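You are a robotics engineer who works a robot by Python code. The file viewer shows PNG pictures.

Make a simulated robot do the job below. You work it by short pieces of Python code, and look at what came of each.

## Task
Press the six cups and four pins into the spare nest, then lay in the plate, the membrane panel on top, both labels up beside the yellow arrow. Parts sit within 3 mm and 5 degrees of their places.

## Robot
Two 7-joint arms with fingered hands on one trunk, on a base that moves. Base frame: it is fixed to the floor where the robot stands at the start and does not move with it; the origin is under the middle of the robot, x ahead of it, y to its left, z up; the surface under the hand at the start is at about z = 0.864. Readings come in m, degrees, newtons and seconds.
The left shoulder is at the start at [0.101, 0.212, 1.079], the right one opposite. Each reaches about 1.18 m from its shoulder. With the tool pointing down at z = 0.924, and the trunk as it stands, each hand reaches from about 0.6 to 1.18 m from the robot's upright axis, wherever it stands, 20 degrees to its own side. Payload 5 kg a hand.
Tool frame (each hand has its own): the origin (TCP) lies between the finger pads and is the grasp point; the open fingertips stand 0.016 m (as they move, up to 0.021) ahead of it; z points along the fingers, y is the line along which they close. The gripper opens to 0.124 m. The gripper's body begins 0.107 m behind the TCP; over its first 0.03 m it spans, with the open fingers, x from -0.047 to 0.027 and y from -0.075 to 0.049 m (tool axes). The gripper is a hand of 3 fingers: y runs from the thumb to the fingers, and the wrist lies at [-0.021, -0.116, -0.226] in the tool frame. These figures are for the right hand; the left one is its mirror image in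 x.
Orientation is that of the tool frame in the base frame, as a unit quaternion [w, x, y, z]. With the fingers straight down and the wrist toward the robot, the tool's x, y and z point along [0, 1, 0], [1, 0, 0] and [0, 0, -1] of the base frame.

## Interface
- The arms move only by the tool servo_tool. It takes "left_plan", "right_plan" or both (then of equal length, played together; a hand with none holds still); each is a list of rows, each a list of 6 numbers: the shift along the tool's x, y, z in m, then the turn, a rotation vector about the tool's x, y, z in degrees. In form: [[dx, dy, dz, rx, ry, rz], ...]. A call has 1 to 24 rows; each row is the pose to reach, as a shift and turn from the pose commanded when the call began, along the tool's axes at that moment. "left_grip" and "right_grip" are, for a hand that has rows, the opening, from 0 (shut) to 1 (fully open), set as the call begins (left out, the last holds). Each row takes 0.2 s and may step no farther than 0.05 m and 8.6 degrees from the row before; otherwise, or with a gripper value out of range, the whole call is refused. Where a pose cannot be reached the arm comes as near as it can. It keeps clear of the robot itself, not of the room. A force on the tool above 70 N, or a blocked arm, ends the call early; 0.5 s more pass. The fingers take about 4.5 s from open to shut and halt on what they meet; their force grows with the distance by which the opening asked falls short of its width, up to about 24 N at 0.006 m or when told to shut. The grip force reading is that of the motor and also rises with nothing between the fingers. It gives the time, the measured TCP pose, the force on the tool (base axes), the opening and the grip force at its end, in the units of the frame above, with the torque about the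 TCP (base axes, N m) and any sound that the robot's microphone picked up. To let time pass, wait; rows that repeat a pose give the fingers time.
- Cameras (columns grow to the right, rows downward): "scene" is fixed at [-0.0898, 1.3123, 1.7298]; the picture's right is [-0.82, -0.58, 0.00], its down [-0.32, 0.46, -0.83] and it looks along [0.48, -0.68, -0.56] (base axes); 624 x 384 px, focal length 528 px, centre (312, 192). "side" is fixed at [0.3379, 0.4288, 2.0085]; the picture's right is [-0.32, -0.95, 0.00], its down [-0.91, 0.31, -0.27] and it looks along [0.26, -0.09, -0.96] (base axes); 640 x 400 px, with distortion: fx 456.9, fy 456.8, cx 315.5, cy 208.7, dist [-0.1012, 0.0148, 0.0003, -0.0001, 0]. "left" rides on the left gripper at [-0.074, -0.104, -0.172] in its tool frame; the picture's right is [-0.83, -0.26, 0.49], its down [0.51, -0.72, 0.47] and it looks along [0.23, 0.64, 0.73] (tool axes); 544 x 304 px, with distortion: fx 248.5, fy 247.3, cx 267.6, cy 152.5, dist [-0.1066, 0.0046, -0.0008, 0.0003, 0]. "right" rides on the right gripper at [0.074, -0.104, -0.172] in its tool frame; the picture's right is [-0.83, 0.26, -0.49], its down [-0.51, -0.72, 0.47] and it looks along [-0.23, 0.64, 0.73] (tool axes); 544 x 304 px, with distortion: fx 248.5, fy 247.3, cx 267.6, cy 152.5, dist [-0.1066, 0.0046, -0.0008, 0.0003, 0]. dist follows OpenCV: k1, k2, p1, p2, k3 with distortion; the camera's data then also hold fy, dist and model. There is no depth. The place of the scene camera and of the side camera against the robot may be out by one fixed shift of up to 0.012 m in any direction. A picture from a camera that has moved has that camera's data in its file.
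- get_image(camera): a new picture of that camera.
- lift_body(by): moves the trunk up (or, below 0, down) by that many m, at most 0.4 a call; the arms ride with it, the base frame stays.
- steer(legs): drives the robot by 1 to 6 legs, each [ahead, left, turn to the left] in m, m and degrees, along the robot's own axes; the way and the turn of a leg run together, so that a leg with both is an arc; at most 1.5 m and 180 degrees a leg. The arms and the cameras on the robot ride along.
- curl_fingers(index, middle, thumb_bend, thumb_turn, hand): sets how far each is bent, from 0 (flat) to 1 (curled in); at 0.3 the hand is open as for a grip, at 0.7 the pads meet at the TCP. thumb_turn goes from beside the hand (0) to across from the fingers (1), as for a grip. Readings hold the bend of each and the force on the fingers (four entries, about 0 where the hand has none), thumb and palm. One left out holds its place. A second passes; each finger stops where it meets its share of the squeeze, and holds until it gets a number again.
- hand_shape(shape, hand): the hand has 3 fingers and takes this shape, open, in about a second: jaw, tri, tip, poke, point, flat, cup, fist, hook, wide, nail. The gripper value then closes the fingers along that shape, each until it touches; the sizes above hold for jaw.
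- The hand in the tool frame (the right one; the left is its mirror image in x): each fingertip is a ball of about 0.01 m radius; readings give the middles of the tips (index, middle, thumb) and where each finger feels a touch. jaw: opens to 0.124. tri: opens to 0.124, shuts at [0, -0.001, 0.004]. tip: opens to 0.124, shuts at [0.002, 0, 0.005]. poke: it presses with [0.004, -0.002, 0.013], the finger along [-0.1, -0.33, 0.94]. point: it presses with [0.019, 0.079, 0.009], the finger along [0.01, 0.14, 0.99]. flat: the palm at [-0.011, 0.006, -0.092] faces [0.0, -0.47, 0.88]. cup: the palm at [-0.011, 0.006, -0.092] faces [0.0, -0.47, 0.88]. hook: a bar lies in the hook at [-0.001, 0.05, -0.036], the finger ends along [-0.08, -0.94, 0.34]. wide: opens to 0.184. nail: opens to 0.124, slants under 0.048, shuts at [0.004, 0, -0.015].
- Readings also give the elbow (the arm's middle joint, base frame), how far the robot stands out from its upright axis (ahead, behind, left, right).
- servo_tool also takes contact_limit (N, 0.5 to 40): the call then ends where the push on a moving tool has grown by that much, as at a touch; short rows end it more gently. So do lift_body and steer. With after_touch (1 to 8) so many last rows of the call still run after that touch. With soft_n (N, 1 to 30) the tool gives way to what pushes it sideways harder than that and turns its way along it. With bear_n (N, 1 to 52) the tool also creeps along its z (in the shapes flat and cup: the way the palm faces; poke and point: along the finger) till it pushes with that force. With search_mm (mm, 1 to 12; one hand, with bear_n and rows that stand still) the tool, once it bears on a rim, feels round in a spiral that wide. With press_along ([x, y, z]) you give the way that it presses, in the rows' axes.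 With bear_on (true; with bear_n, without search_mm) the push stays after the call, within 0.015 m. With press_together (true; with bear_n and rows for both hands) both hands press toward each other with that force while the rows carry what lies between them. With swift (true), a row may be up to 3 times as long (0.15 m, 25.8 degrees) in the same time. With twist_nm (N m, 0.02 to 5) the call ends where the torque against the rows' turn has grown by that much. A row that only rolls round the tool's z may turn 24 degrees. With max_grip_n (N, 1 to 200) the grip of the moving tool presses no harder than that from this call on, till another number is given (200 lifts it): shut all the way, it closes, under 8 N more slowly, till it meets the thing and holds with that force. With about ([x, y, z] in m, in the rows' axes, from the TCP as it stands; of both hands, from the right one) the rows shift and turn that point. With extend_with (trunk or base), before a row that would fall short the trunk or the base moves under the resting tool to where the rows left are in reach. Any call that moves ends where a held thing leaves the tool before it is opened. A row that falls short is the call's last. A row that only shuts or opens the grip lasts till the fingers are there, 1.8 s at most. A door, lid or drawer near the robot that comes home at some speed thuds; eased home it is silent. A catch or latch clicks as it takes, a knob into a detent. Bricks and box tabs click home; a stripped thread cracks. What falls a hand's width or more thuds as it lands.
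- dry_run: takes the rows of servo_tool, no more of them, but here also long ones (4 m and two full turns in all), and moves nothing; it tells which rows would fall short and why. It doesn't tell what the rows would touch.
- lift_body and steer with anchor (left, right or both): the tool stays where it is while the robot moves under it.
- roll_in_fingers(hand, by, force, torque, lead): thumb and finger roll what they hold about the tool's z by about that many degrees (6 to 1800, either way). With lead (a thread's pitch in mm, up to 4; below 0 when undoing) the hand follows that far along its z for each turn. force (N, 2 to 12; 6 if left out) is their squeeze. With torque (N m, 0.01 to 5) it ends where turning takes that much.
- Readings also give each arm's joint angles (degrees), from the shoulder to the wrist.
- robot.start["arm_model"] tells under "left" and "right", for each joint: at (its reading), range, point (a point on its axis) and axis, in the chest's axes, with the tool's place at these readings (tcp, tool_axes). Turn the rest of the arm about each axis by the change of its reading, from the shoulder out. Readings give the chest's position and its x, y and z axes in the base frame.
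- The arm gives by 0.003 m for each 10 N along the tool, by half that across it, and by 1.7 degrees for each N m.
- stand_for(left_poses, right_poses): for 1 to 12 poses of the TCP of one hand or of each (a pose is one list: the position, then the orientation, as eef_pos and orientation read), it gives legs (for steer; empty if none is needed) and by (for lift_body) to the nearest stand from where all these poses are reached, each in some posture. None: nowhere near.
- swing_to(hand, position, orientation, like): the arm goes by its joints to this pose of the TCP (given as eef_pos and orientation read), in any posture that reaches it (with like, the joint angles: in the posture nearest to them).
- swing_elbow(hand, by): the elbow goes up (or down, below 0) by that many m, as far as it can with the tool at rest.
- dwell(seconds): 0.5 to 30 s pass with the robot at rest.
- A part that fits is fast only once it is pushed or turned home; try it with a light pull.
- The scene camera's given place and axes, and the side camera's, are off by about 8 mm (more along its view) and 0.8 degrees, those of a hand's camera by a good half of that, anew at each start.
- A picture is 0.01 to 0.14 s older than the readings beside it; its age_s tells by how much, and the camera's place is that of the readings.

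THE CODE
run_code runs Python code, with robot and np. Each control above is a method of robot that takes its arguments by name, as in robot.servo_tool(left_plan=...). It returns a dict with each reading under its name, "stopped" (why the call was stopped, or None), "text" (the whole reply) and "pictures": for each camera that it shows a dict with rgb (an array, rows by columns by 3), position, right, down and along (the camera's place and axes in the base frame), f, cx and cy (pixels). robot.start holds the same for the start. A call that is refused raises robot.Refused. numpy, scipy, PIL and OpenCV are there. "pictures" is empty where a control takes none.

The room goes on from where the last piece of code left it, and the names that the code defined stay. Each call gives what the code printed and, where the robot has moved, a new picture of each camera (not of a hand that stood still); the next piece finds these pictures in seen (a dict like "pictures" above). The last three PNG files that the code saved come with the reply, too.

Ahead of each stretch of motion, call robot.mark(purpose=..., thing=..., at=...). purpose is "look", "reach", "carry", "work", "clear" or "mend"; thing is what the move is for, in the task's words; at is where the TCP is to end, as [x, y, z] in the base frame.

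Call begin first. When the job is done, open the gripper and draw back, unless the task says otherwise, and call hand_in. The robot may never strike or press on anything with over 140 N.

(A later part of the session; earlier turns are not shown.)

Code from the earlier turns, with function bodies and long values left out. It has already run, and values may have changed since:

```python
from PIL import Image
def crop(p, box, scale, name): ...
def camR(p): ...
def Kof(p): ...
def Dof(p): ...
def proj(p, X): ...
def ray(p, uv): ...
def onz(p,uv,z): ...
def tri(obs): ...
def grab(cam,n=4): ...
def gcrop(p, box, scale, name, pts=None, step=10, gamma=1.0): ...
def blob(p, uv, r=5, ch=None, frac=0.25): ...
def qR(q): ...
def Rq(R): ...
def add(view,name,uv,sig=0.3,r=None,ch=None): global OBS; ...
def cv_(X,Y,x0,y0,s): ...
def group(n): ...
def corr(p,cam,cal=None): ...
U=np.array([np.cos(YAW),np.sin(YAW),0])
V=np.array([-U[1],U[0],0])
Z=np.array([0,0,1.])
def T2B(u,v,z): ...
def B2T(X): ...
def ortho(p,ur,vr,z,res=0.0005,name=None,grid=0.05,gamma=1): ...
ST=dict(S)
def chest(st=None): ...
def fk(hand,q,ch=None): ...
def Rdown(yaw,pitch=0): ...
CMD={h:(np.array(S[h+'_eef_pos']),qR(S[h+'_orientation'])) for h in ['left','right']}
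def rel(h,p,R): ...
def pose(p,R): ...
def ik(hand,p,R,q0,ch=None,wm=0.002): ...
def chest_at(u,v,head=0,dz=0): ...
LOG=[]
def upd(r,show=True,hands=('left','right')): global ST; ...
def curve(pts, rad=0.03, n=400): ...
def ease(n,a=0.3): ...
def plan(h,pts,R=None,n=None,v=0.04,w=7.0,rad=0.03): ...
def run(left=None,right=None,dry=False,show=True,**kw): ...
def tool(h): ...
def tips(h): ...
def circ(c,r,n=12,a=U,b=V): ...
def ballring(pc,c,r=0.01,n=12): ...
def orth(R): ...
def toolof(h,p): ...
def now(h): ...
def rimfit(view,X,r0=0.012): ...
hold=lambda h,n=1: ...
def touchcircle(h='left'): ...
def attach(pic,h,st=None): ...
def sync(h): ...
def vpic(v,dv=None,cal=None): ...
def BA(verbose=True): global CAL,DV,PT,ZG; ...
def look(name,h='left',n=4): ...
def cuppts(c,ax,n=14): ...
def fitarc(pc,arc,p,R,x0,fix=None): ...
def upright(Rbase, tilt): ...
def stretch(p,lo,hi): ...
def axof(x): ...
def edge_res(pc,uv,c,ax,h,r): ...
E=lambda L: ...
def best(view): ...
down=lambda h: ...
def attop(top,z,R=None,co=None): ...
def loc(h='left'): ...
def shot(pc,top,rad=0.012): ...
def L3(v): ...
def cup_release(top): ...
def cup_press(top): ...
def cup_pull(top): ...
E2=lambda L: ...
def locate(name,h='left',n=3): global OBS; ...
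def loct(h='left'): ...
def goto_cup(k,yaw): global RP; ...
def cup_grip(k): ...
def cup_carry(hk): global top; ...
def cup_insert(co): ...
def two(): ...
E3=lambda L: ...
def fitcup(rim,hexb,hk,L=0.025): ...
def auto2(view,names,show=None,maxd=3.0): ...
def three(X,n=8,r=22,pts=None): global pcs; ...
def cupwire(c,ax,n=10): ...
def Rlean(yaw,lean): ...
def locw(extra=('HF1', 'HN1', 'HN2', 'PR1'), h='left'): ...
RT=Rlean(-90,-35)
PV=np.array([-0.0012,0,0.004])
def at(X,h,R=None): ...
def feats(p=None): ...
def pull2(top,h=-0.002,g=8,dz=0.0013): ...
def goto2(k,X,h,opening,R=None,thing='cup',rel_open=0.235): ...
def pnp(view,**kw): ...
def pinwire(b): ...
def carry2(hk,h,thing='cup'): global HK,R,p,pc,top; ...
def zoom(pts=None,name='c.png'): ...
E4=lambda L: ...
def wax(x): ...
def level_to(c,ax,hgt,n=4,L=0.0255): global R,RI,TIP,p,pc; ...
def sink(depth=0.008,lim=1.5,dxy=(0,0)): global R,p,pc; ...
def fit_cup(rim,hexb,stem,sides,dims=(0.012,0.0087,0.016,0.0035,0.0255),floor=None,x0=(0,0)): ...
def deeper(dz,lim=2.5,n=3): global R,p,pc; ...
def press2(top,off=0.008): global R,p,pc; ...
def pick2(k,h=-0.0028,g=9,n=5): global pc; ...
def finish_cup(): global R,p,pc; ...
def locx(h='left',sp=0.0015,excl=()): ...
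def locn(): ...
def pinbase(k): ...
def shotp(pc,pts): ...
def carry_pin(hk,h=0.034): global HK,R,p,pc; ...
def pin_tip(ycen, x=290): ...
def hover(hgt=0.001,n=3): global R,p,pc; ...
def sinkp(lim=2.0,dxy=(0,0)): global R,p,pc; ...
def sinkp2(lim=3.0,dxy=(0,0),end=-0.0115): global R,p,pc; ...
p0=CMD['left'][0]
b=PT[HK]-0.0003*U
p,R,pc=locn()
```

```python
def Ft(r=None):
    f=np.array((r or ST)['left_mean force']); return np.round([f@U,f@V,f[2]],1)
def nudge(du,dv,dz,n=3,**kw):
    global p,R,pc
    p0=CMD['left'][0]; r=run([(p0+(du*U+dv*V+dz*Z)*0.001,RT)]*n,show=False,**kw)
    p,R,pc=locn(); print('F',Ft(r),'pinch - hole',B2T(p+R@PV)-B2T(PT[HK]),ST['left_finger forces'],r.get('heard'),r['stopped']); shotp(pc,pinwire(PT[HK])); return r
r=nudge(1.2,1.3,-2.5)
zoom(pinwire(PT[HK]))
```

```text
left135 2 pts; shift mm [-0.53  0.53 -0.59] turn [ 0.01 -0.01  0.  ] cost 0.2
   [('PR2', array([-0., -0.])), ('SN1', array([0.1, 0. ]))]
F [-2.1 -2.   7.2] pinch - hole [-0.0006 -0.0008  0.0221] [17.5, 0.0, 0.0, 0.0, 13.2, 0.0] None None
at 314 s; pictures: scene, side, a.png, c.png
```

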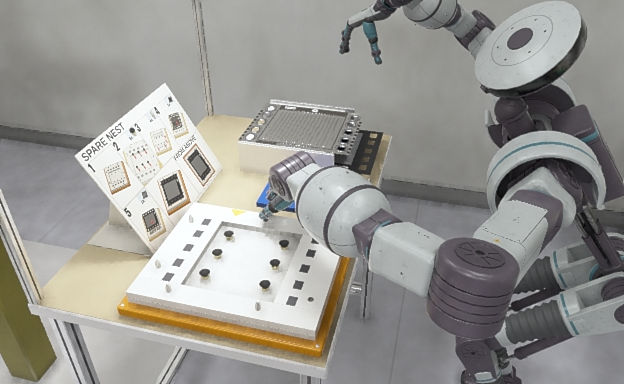

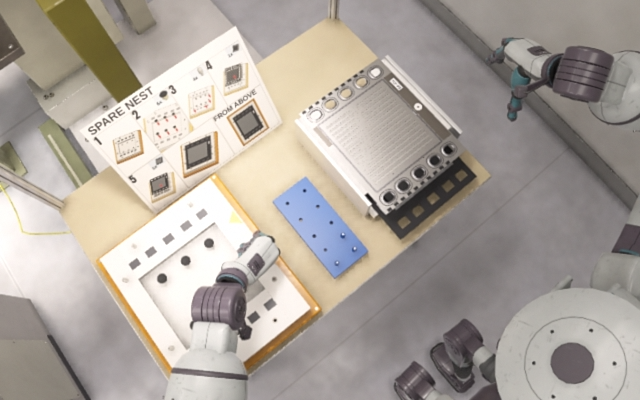

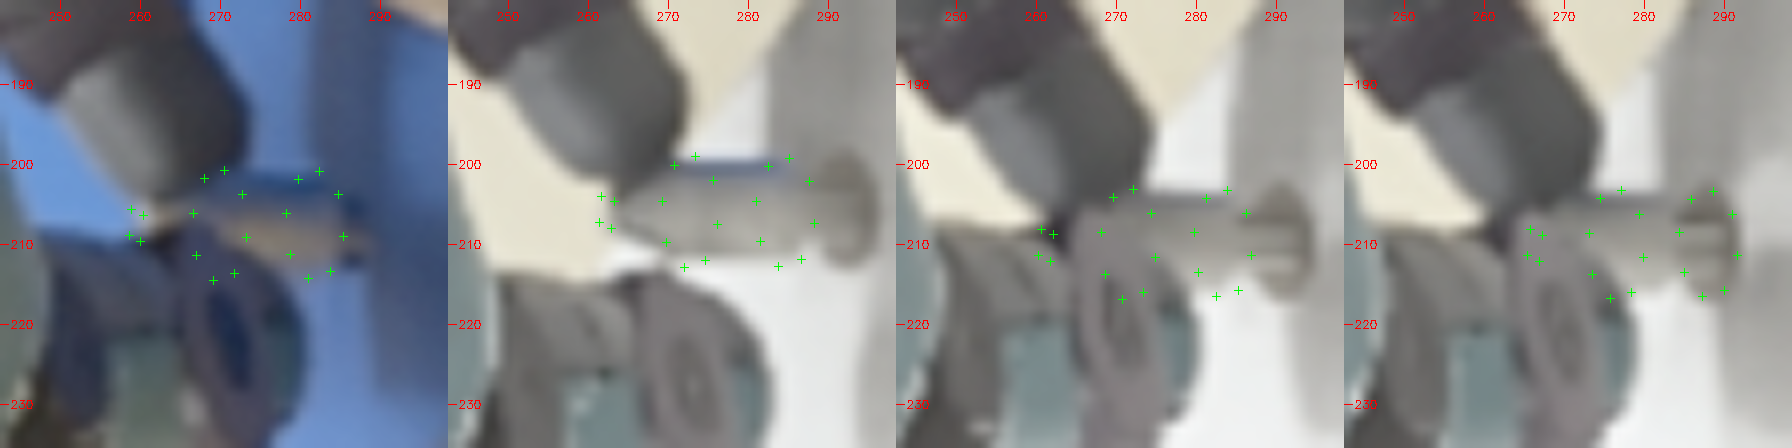

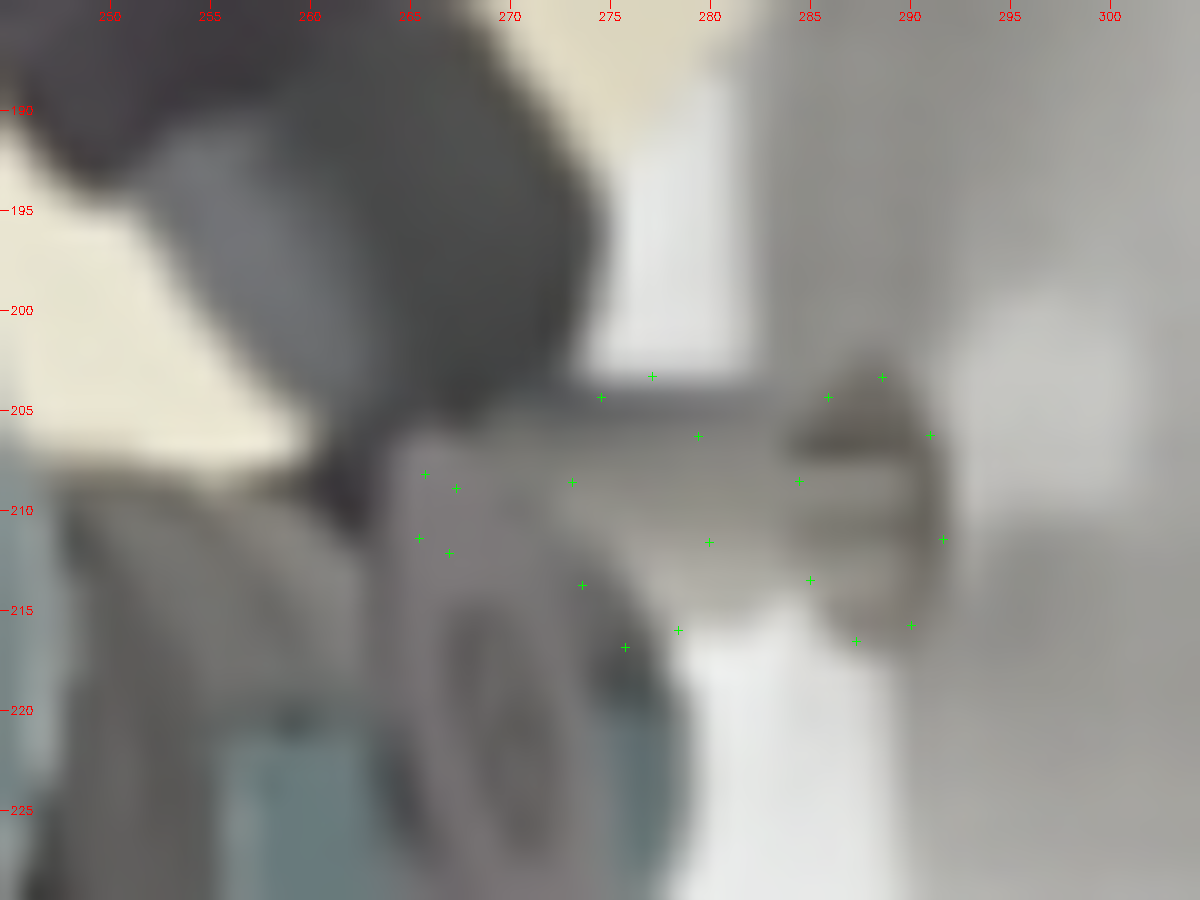

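```python
r=nudge(-0.6,-0.9,-9,left_grip=0,max_grip_n=24)
print(ST['left_fingertips'],ST['left_touch'],ST['left_wrist_torque'])
zoom(pinwire(PT[HK]))
```

```text
left136 2 pts; shift mm [-0.91  0.24 -0.22] turn [-0.   -0.01 -0.06] cost 0.6
   [('PR2', array([0. , 0.1])), ('SN1', array([-0.1, -0.2]))]
F [-0.9 -0.5 21.2] pinch - hole [-0.0016 -0.0014  0.0203] [24.2, 0.0, 0.1, 0.1, 23.6, 0.0] None None
[[-0.0028, 0.0119, 0.0049], [0.0138, -0.0026, -0.0707], [0.0025, -0.0109, 0.0032]] [[-0.0019, 0.006, 0.0065], None, [0.0015, -0.0057, 0.006]] [-0.05, -0.08, 0.01]
at 315 s; pictures: scene, side, a.png, c.png
```

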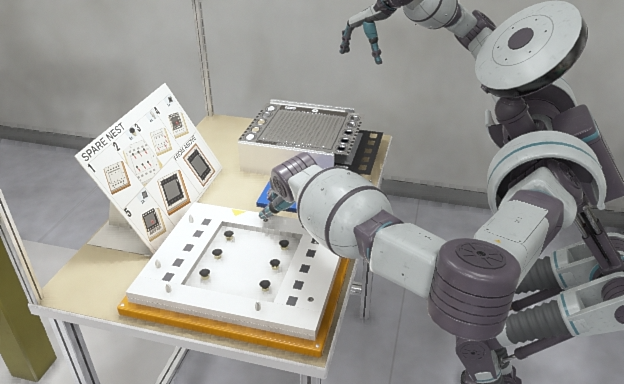

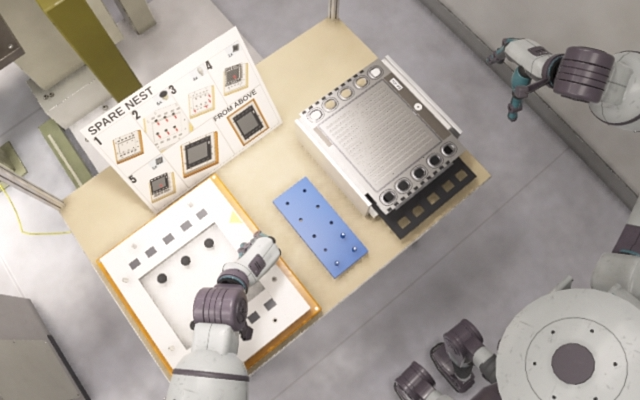

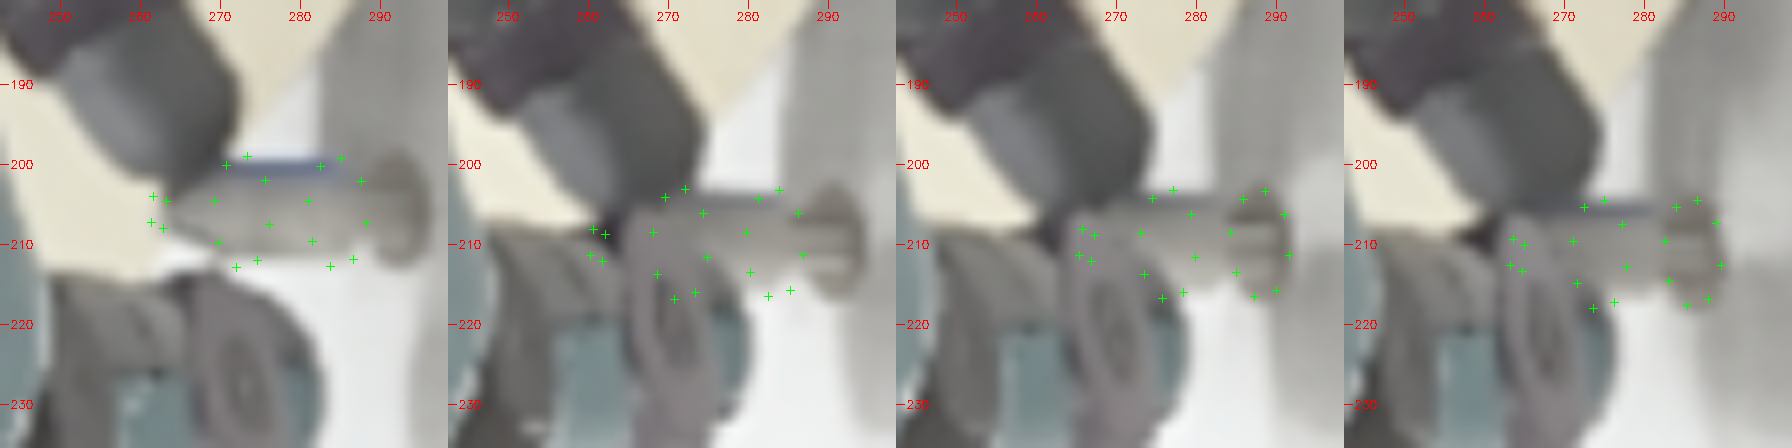

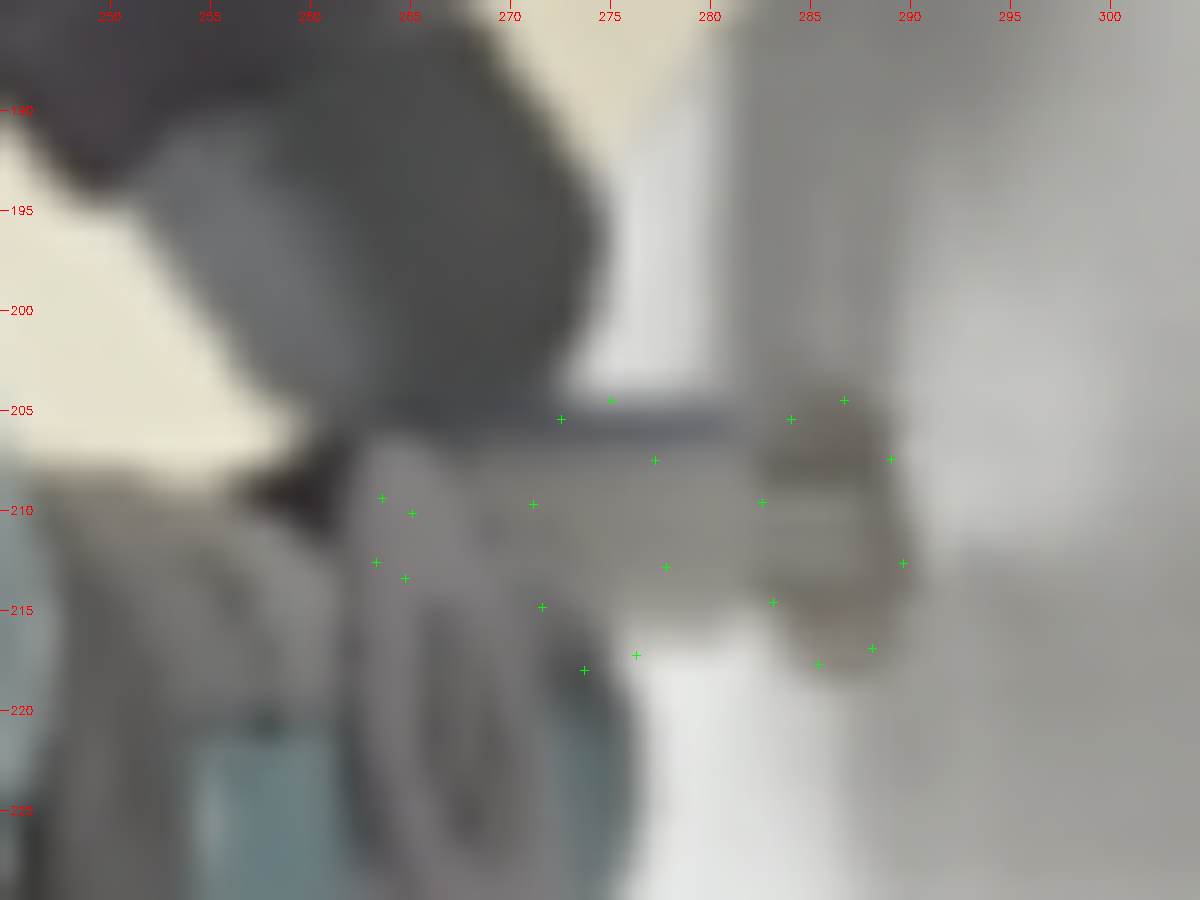

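```python
r=nudge(0.0,0.0,-8)
print(ST['left_fingertips'],ST['left_touch'],ST['left_wrist_torque'])
zoom(pinwire(PT[HK]))
```

```text
left137 2 pts; shift mm [ 0.14  1.04 -0.08] turn [ 0.   -0.01 -0.03] cost 0.3
   [('PR2', array([0., 0.])), ('SN1', array([ 0. , -0.1]))]
F [-7.2  3.8 28.1] pinch - hole [-0.0042 -0.0014  0.0155] [21.7, 0.0, 0.1, 0.0, 34.3, 0.0] None None
[[-0.0032, 0.0112, 0.0046], [0.0138, -0.0026, -0.0707], [0.0079, -0.0095, 0.002]] [[-0.0004, 0.006, 0.0061], None, [0.0067, -0.0036, 0.0051]] [0.01, -0.1, 0.11]
at 316 s; pictures: scene, left, side, a.png, c.png
```

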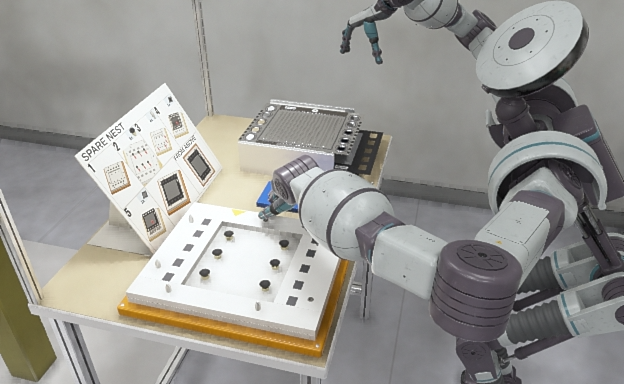

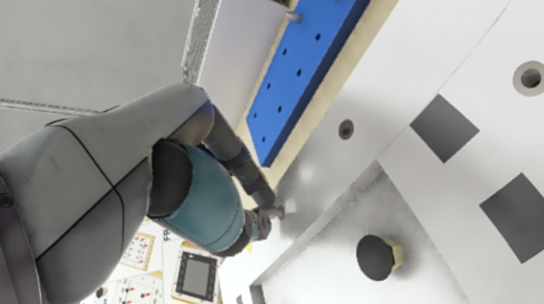

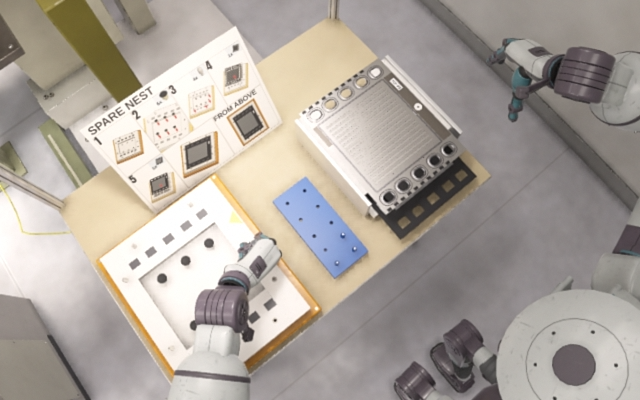

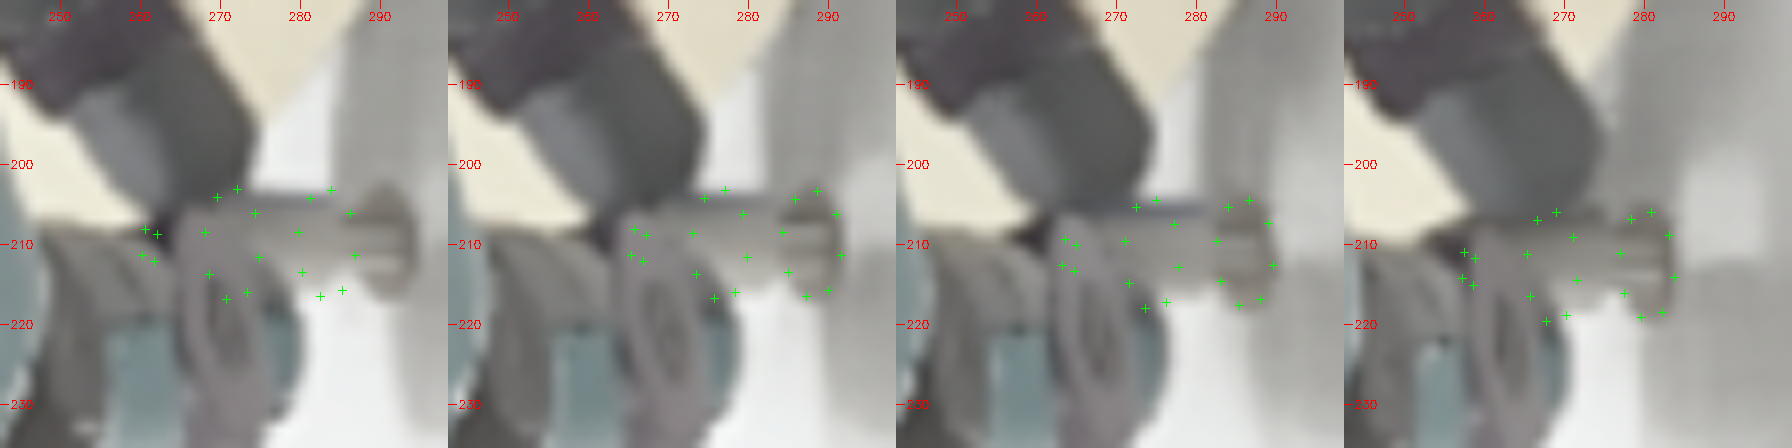

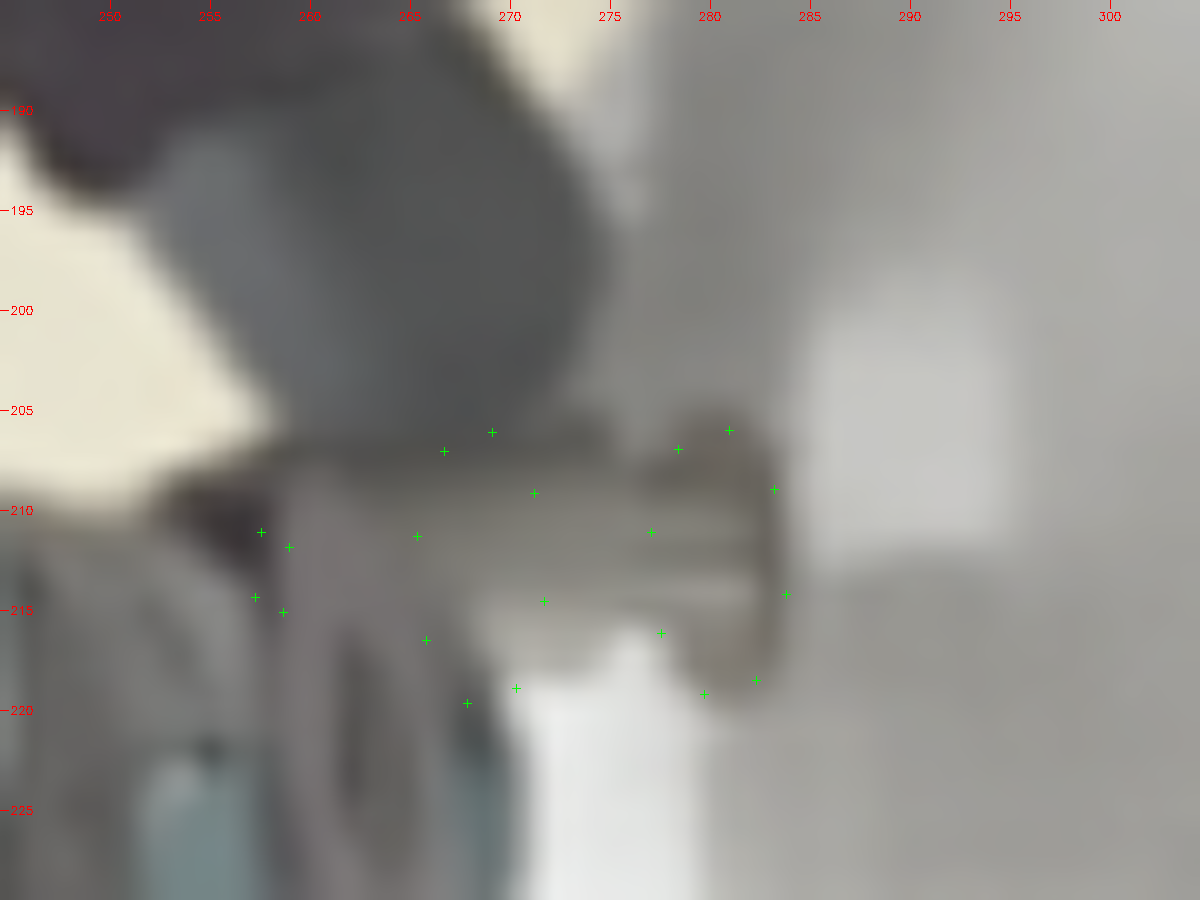

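```python
robot.mark(purpose='mend',thing='pin',at=L3(at(PT[HK],0.023)))
p0=CMD['left'][0]
r=run([(p0+[0,0,z],RT) for z in (0.007,0.014,0.0195,0.0195,0.0195)],left_grip=0,max_grip_n=10)
p,R,pc=locn(); print('F',Ft(r),'pinch - hole',B2T(p+R@PV)-B2T(PT[HK]),ST['left_finger forces'],ST['left_fingertips']); shotp(pc,pinwire(PT[HK]+0.008*Z))
g=corr(attach(grab('left',12),'left'),'left')
ims=[]
for k in ('PN1','PR2'):
    uv=proj(pc,PT[k])[0].astype(int); x0=min(uv[0]-20,544-40); ims.append(gcrop(stretch(g,0,200),(x0,uv[1]-20,x0+40,uv[1]+20),15,None,None,gamma=0.7))
Image.fromarray(np.hstack(ims)).save('b.png')
zoom(pinwire(PT[HK]+0.008*Z))
```

```text
t 316.7 stopped None
  left T [-0.0019 -0.1456  0.9393] err mm [-0.7 -1.1 -2.1] rot [-0.22  0.22 -0.05] F [-6.7, -2.9, -0.3] w 0.0044 g 10.2
   left_mean force : [-6.38, -2.38, -0.02]
   left_touch : [[-0.0012, 0.0053, 0.0066], None, [0.0024, -0.0044, 0.006]]
   right_mean force : [0.16, -0.11, -0.32]
   left joints allow a turn about the tool's z of : [170.0, -20.0]
left138 2 pts; shift mm [-1.1   0.84 -1.01] turn [ 0.01 -0.02 -0.03] cost 0.7
   [('PR2', array([0., 0.])), ('SN1', array([-0.1, -0. ]))]
F [-6.8 -0.  -0. ] pinch - hole [-0.0021 -0.0007  0.0194] [11.8, 0.1, 0.1, 0.0, 10.6, 0.0] [[-0.0032, 0.0109, 0.0048], [0.0138, -0.0026, -0.0707], [0.0053, -0.0121, 0.003]]
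at 317 s; pictures: scene, left, side, a.png, b.png, c.png
```

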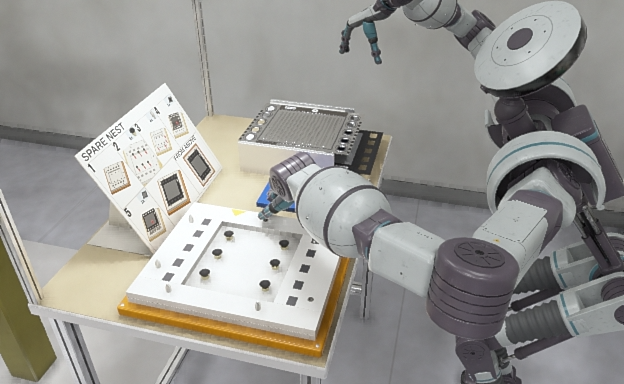

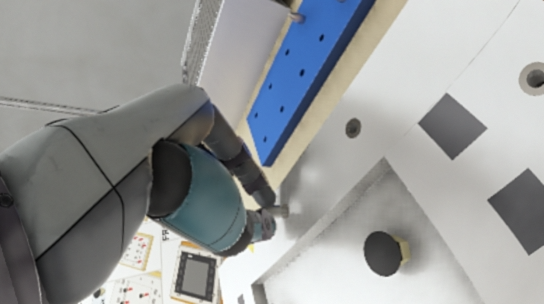

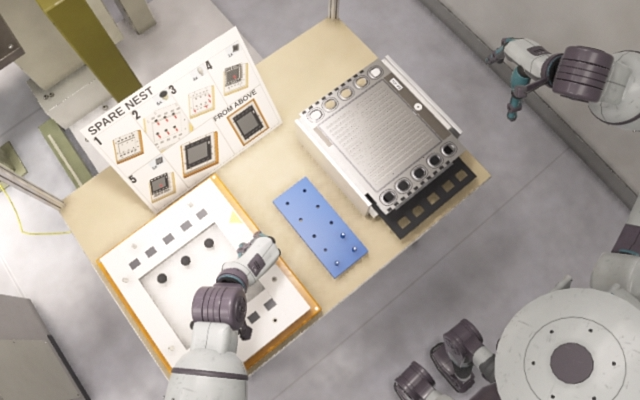

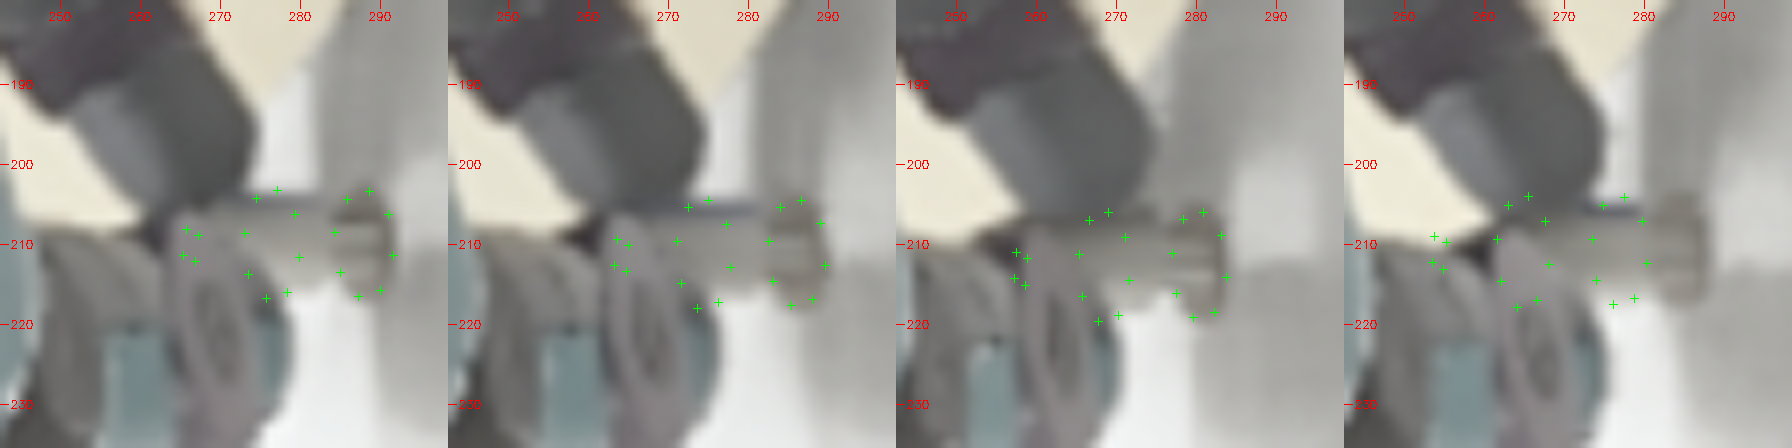

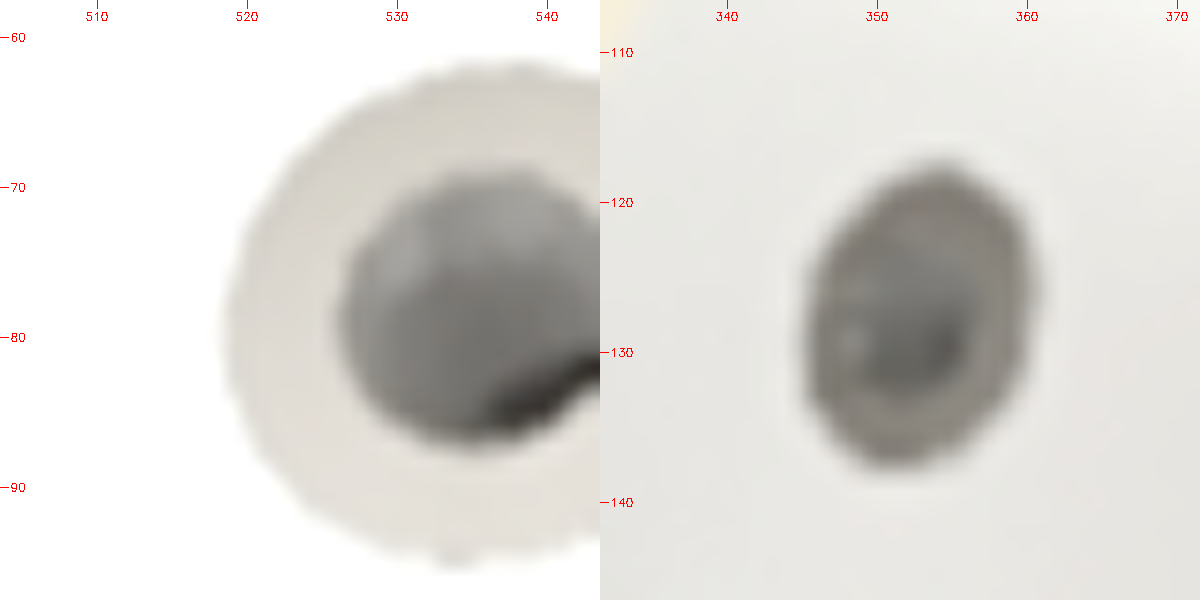

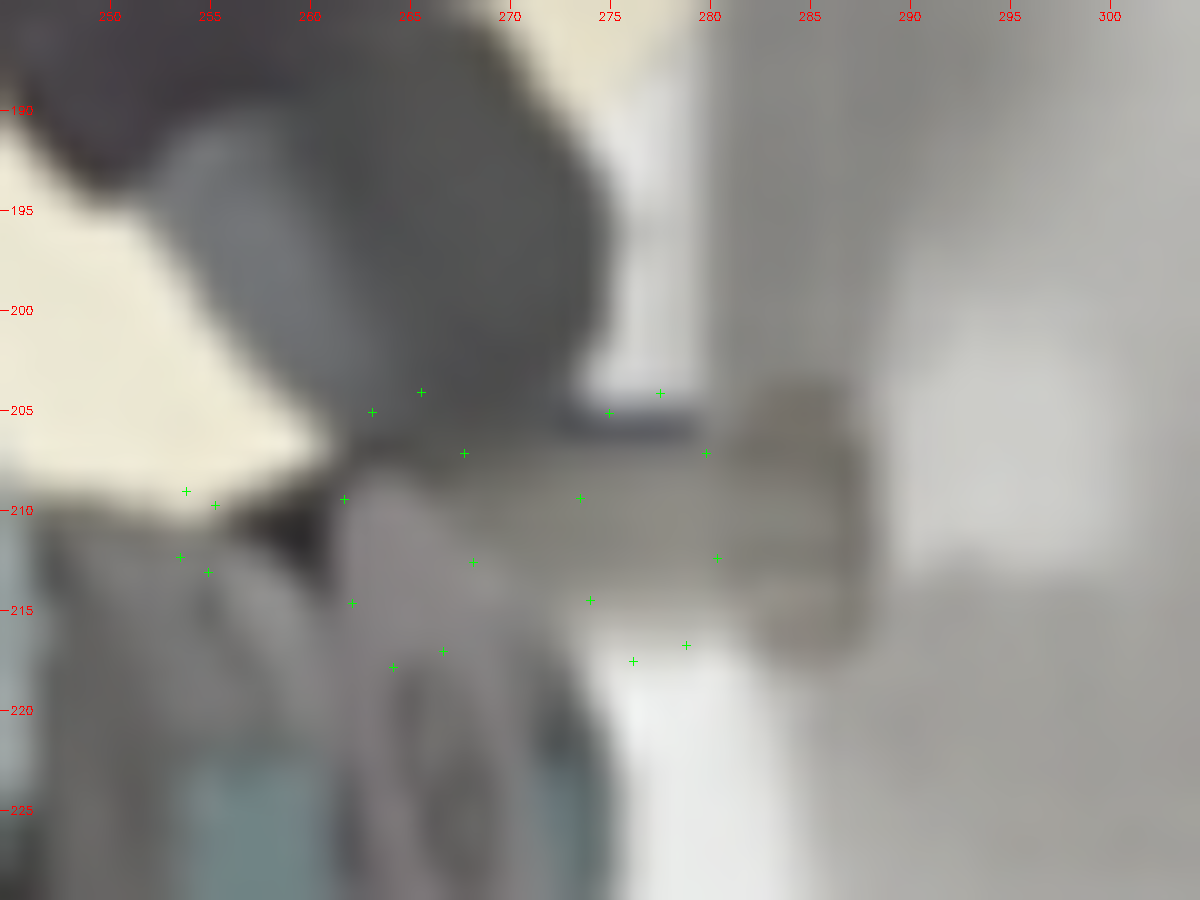

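```python
M3=np.array([U,V,Z])
for l in LOG[-12:]:
    print(l['time_s'],np.round(M3@l['left_force'],1),np.round(M3@l['left_wrist_torque'],3),l['left_finger forces'],l.get('left_touch'),l.get('heard'))
print(r['text'])
three(PT[HK]+0.012*Z,pts=pinwire(PT[HK]+0.008*Z),r=14)
```

```text
304.6 [ 0.  -0.8  0.5] [-0.01  -0.028 -0.01 ] [6.7, 0.0, 0.0, 0.1, 6.2, 0.0] [[-0.0047, 0.0057, 0.0055], None, [-0.0028, -0.0046, 0.0053]] None
306.0 [ 0.1 -0.3  0.6] [-0.035 -0.008 -0.04 ] [4.4, 0.0, 0.1, 0.0, 4.1, 0.0] [[-0.0052, 0.0069, 0.0062], None, [-0.0042, -0.0042, 0.0055]] None
306.7 [-0.5 -1.3  1.5] [-0.019  0.007 -0.02 ] [3.2, 0.0, 0.1, 0.0, 2.6, 0.0] [[-0.0055, 0.0073, 0.0051], None, [-0.0042, -0.0043, 0.005]] None
308.1 [-0.6  0.2  0.4] [0.016 0.015 0.   ] [6.1, 0.0, 0.1, 0.1, 5.7, 0.1] [[-0.005, 0.0059, 0.0058], None, [-0.0039, -0.0034, 0.0045]] None
309.8 [ 0.2 -0.1  0.4] [ 0.003  0.009 -0.03 ] [0.0, 0.1, 0.0, 0.0, 0.1, 0.0] None None
310.4 [-0.4 -0.6  2.2] [-0.012  0.026 -0.02 ] [0.0, 0.0, 0.0, 0.0, 0.1, 0.1] None None
311.9 [-0.6 -0.5  0.5] [-0.026 -0.012  0.   ] [12.4, 0.0, 0.1, 0.1, 11.3, 0.0] [[-0.0019, 0.0057, 0.0077], None, [-0.0012, -0.0054, 0.0078]] None
313.4 [0.3 0.8 4.8] [-0.061 -0.02   0.   ] [13.7, 0.0, 0.0, 0.0, 13.1, 0.0] [[-0.0027, 0.0055, 0.0083], None, [-0.002, -0.0045, 0.0066]] None
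314.1 [-1.8 -2.6  8. ] [-0.054 -0.002 -0.01 ] [17.5, 0.0, 0.0, 0.0, 13.2, 0.0] [[-0.0028, 0.0061, 0.0084], None, [-0.0012, -0.0043, 0.0061]] None
314.8 [-1.3 -0.4 21.6] [-0.075 -0.058  0.01 ] [24.2, 0.0, 0.1, 0.1, 23.6, 0.0] [[-0.0019, 0.006, 0.0065], None, [0.0015, -0.0057, 0.006]] None
315.6 [-8.8  3.6 28.1] [-0.025 -0.097  0.11 ] [21.7, 0.0, 0.1, 0.0, 34.3, 0.0] [[-0.0004, 0.006, 0.0061], None, [0.0067, -0.0036, 0.0051]] None
316.7 [-7.3 -0.4 -0.3] [-0.005  0.044  0.02 ] [11.8, 0.1, 0.1, 0.0, 10.6, 0.0] [[-0.0012, 0.0053, 0.0066], None, [0.0024, -0.0044, 0.006]] None
time_s: 316.7
left_eef_pos: [0.5881, 0.509, 0.9393]
left_orientation: [-0.051, 0.94, 0.167, 0.294]
left_force: [-6.7, -2.9, -0.3]
left_mean force: [-6.38, -2.38, -0.02]
left_wrist_torque: [-0.02, 0.04, 0.02]
left_grip_width: 0.0044
left_grasp_force: 10.2
left_shape: tip
left_bend: [0.68, 1.0, 0.69, 1.0]
left_finger forces: [11.8, 0.1, 0.1, 0.0, 10.6, 0.0]
left_fingertips: [[-0.0032, 0.0109, 0.0048], [0.0138, -0.0026, -0.0707], [0.0053, -0.0121, 0.003]]
left_touch: [[-0.0012, 0.0053, 0.0066], -, [0.0024, -0.0044, 0.006]]
left_joint angles: [-16.3, 110.3, 54.5, 117.4, 113.1, -36.2, -65.4]
left_elbow: [0.0269, 0.724, 1.1759]
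right_eef_pos: [0.708, -0.1398, 1.1217]
right_orientation: [-0.001, 0.765, 0.643, -0.001]
right_force: [0.4, 0.0, -0.3]
right_mean force: [0.16, -0.11, -0.32]
right_wrist_torque: [-0.02, 0.03, 0.03]
right_grip_width: 0.1238
right_grasp_force: 0.1
right_shape: jaw
right_bend: [0.3, 0.3, 0.3, 0.97]
right_finger forces: [0.1, 0.0, 0.0, 0.0, 0.0, 0.0]
right_fingertips: [[0.0096, 0.0709, 0.0039], [-0.016, 0.0724, 0.0047], [0.0005, -0.0722, 0.0017]]
right_joint angles: [146.7, 73.5, -73.6, 122.6, 76.9, -108.1, 71.0]
right_elbow: [0.4673, -0.5145, 1.1392]
left joints allow a turn about the tool's z of: [170.0, -20.0]
trunk travel left (down, up): [-0.263, 0.301]
robot x, y, heading: [-0.0017, 0.0182, 20.0]
stands out: [0.747, 0.299, 0.741, 0.746]
chest position: [0.0778, 0.048, 1.0856]
chest axes: [[0.7521, 0.2769, -0.5981], [-0.3455, 0.9384, 0.0], [0.5613, 0.2066, 0.8014]]
left 244 182 11
side 234 231 22
scene 250 201 22
at 317 s; pictures: b.png
```

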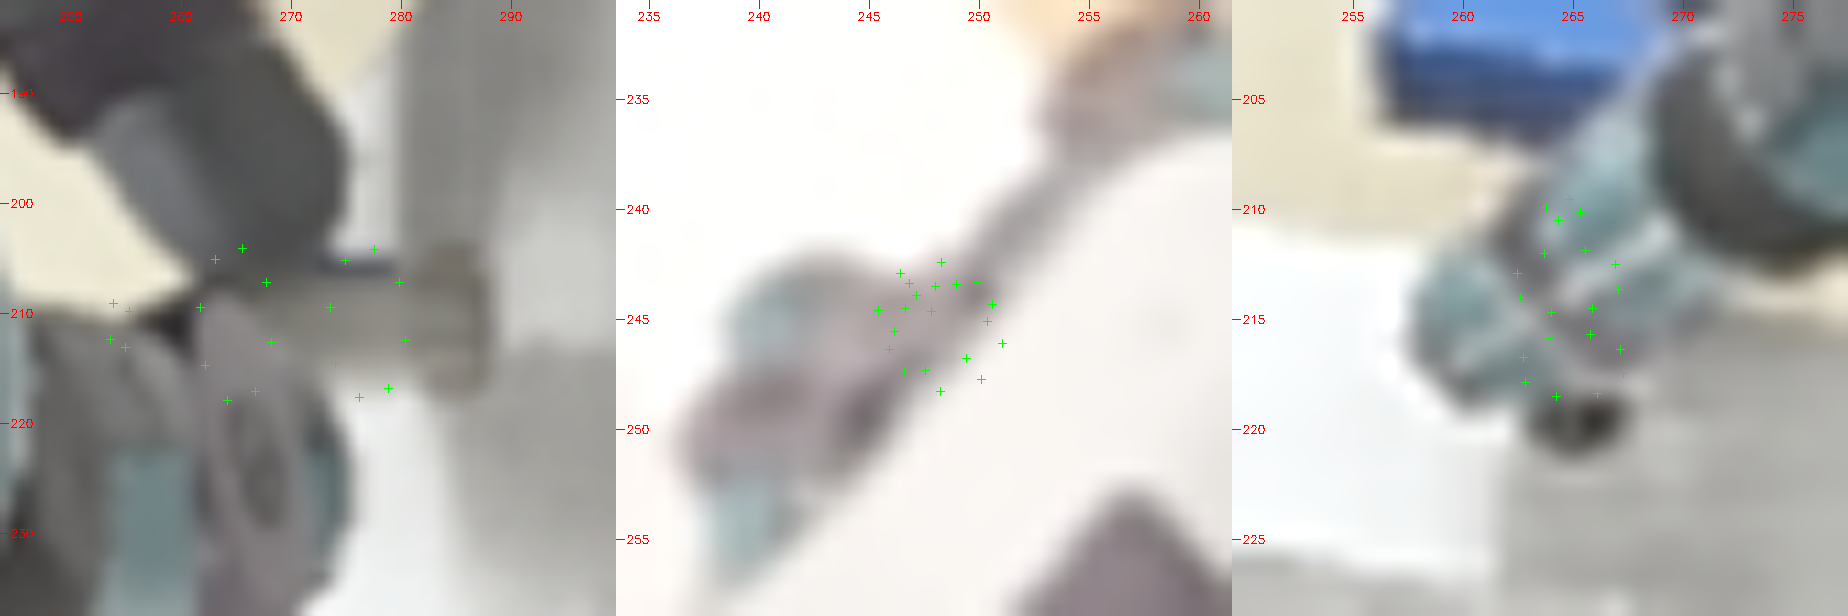

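```python
p0=CMD['left'][0]
r=run([(p0-0.001*U+[0,0,0.001],RT)]*2,left_grip=0.15)
p,R,pc=locn(); CMD['left']=(p,RT); print('F',Ft(r),'pinch - hole',B2T(p+R@PV)-B2T(PT[HK]),ST['left_finger forces'],ST['left_fingertips']); shotp(pc,pinwire(PT[HK]+0.008*Z))
zoom(pinwire(PT[HK]+0.008*Z))
```

```text
t 317.6 stopped None
  left T [-0.0008 -0.1442  0.9392] err mm [ 0.8  0.9 -3.2] rot [-0.23  0.08  0.07] F [0.0, -0.4, 0.0] w 0.0087 g 0.0
   left_touch : [[-0.0009, 0.0052, 0.0056], None, None]
   left joints allow a turn about the tool's z of : [170.0, -20.0]
left139 2 pts; shift mm [0.08 0.73 0.41] turn [-0.   -0.   -0.01] cost 0.2
   [('PR2', array([-0.,  0.])), ('SN1', array([ 0., -0.]))]
Traceback (most recent call last):
  File "code132", line 3, in <module>
    p,R,pc=locn(); CMD['left']=(p,RT); print('F',Ft(r),'pinch - hole',B2T(p+R@PV)-B2T(PT[HK]),ST['left_finger forces'],ST['left_fingertips']); shotp(pc,pinwire(PT[HK]+0.008*Z))
                                                 ~~^^^
  File "code127", line 2, in Ft
    f=np.array((r or ST)['left_mean force']); return np.round([f@U,f@V,f[2]],1)
               ~~~~~~~~~^^^^^^^^^^^^^^^^^^^
KeyError: 'left_mean force'
at 318 s; pictures: scene, left, side
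```

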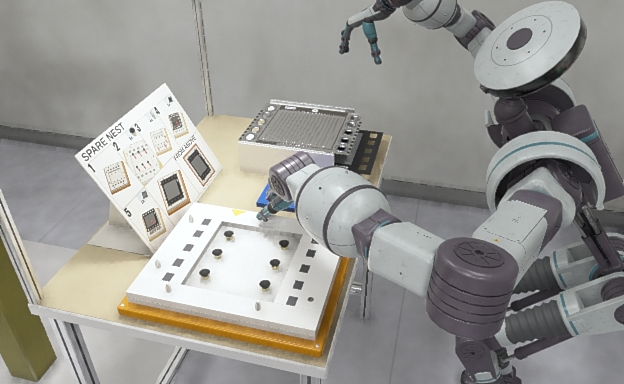

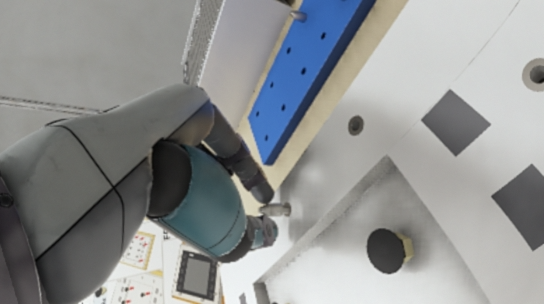

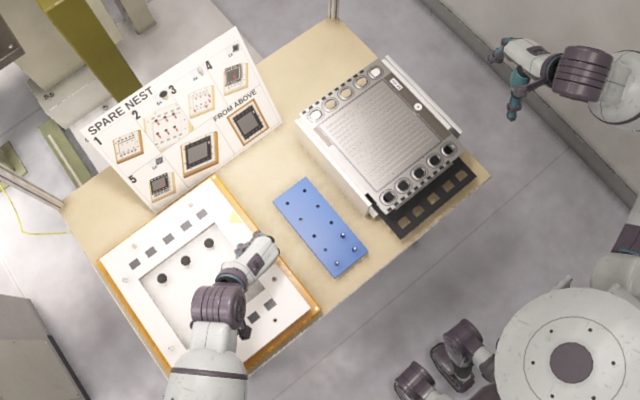

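```python
def Ft(r=None):
    r=r or LOG[-1]; f=np.array(r.get('left_mean force',r['left_force'])); return np.round([f@U,f@V,f[2]],1)
p,R,pc=locn(); CMD['left']=(p,RT); print('pinch - hole',B2T(p+R@PV)-B2T(PT[HK]),ST['left_finger forces'],ST['left_fingertips'])
three(PT[HK]+0.012*Z,pts=pinwire(PT[HK]+0.007*Z),r=14)
zoom(pinwire(PT[HK]+0.007*Z))
```

```text
left140 2 pts; shift mm [0.08 0.74 0.42] turn [-0.   -0.   -0.01] cost 0.2
   [('PR2', array([-0.,  0.])), ('SN1', array([ 0., -0.]))]
pinch - hole [-0.      0.0002  0.0207] [0.4, 0.1, 0.1, 0.0, 0.1, 0.0] [[-0.0028, 0.0138, 0.0055], [0.0138, -0.0026, -0.0707], [0.0049, -0.0148, 0.0038]]
left 247 180 11
side 234 231 22
scene 250 201 22
at 318 s; pictures: b.png, c.png
```

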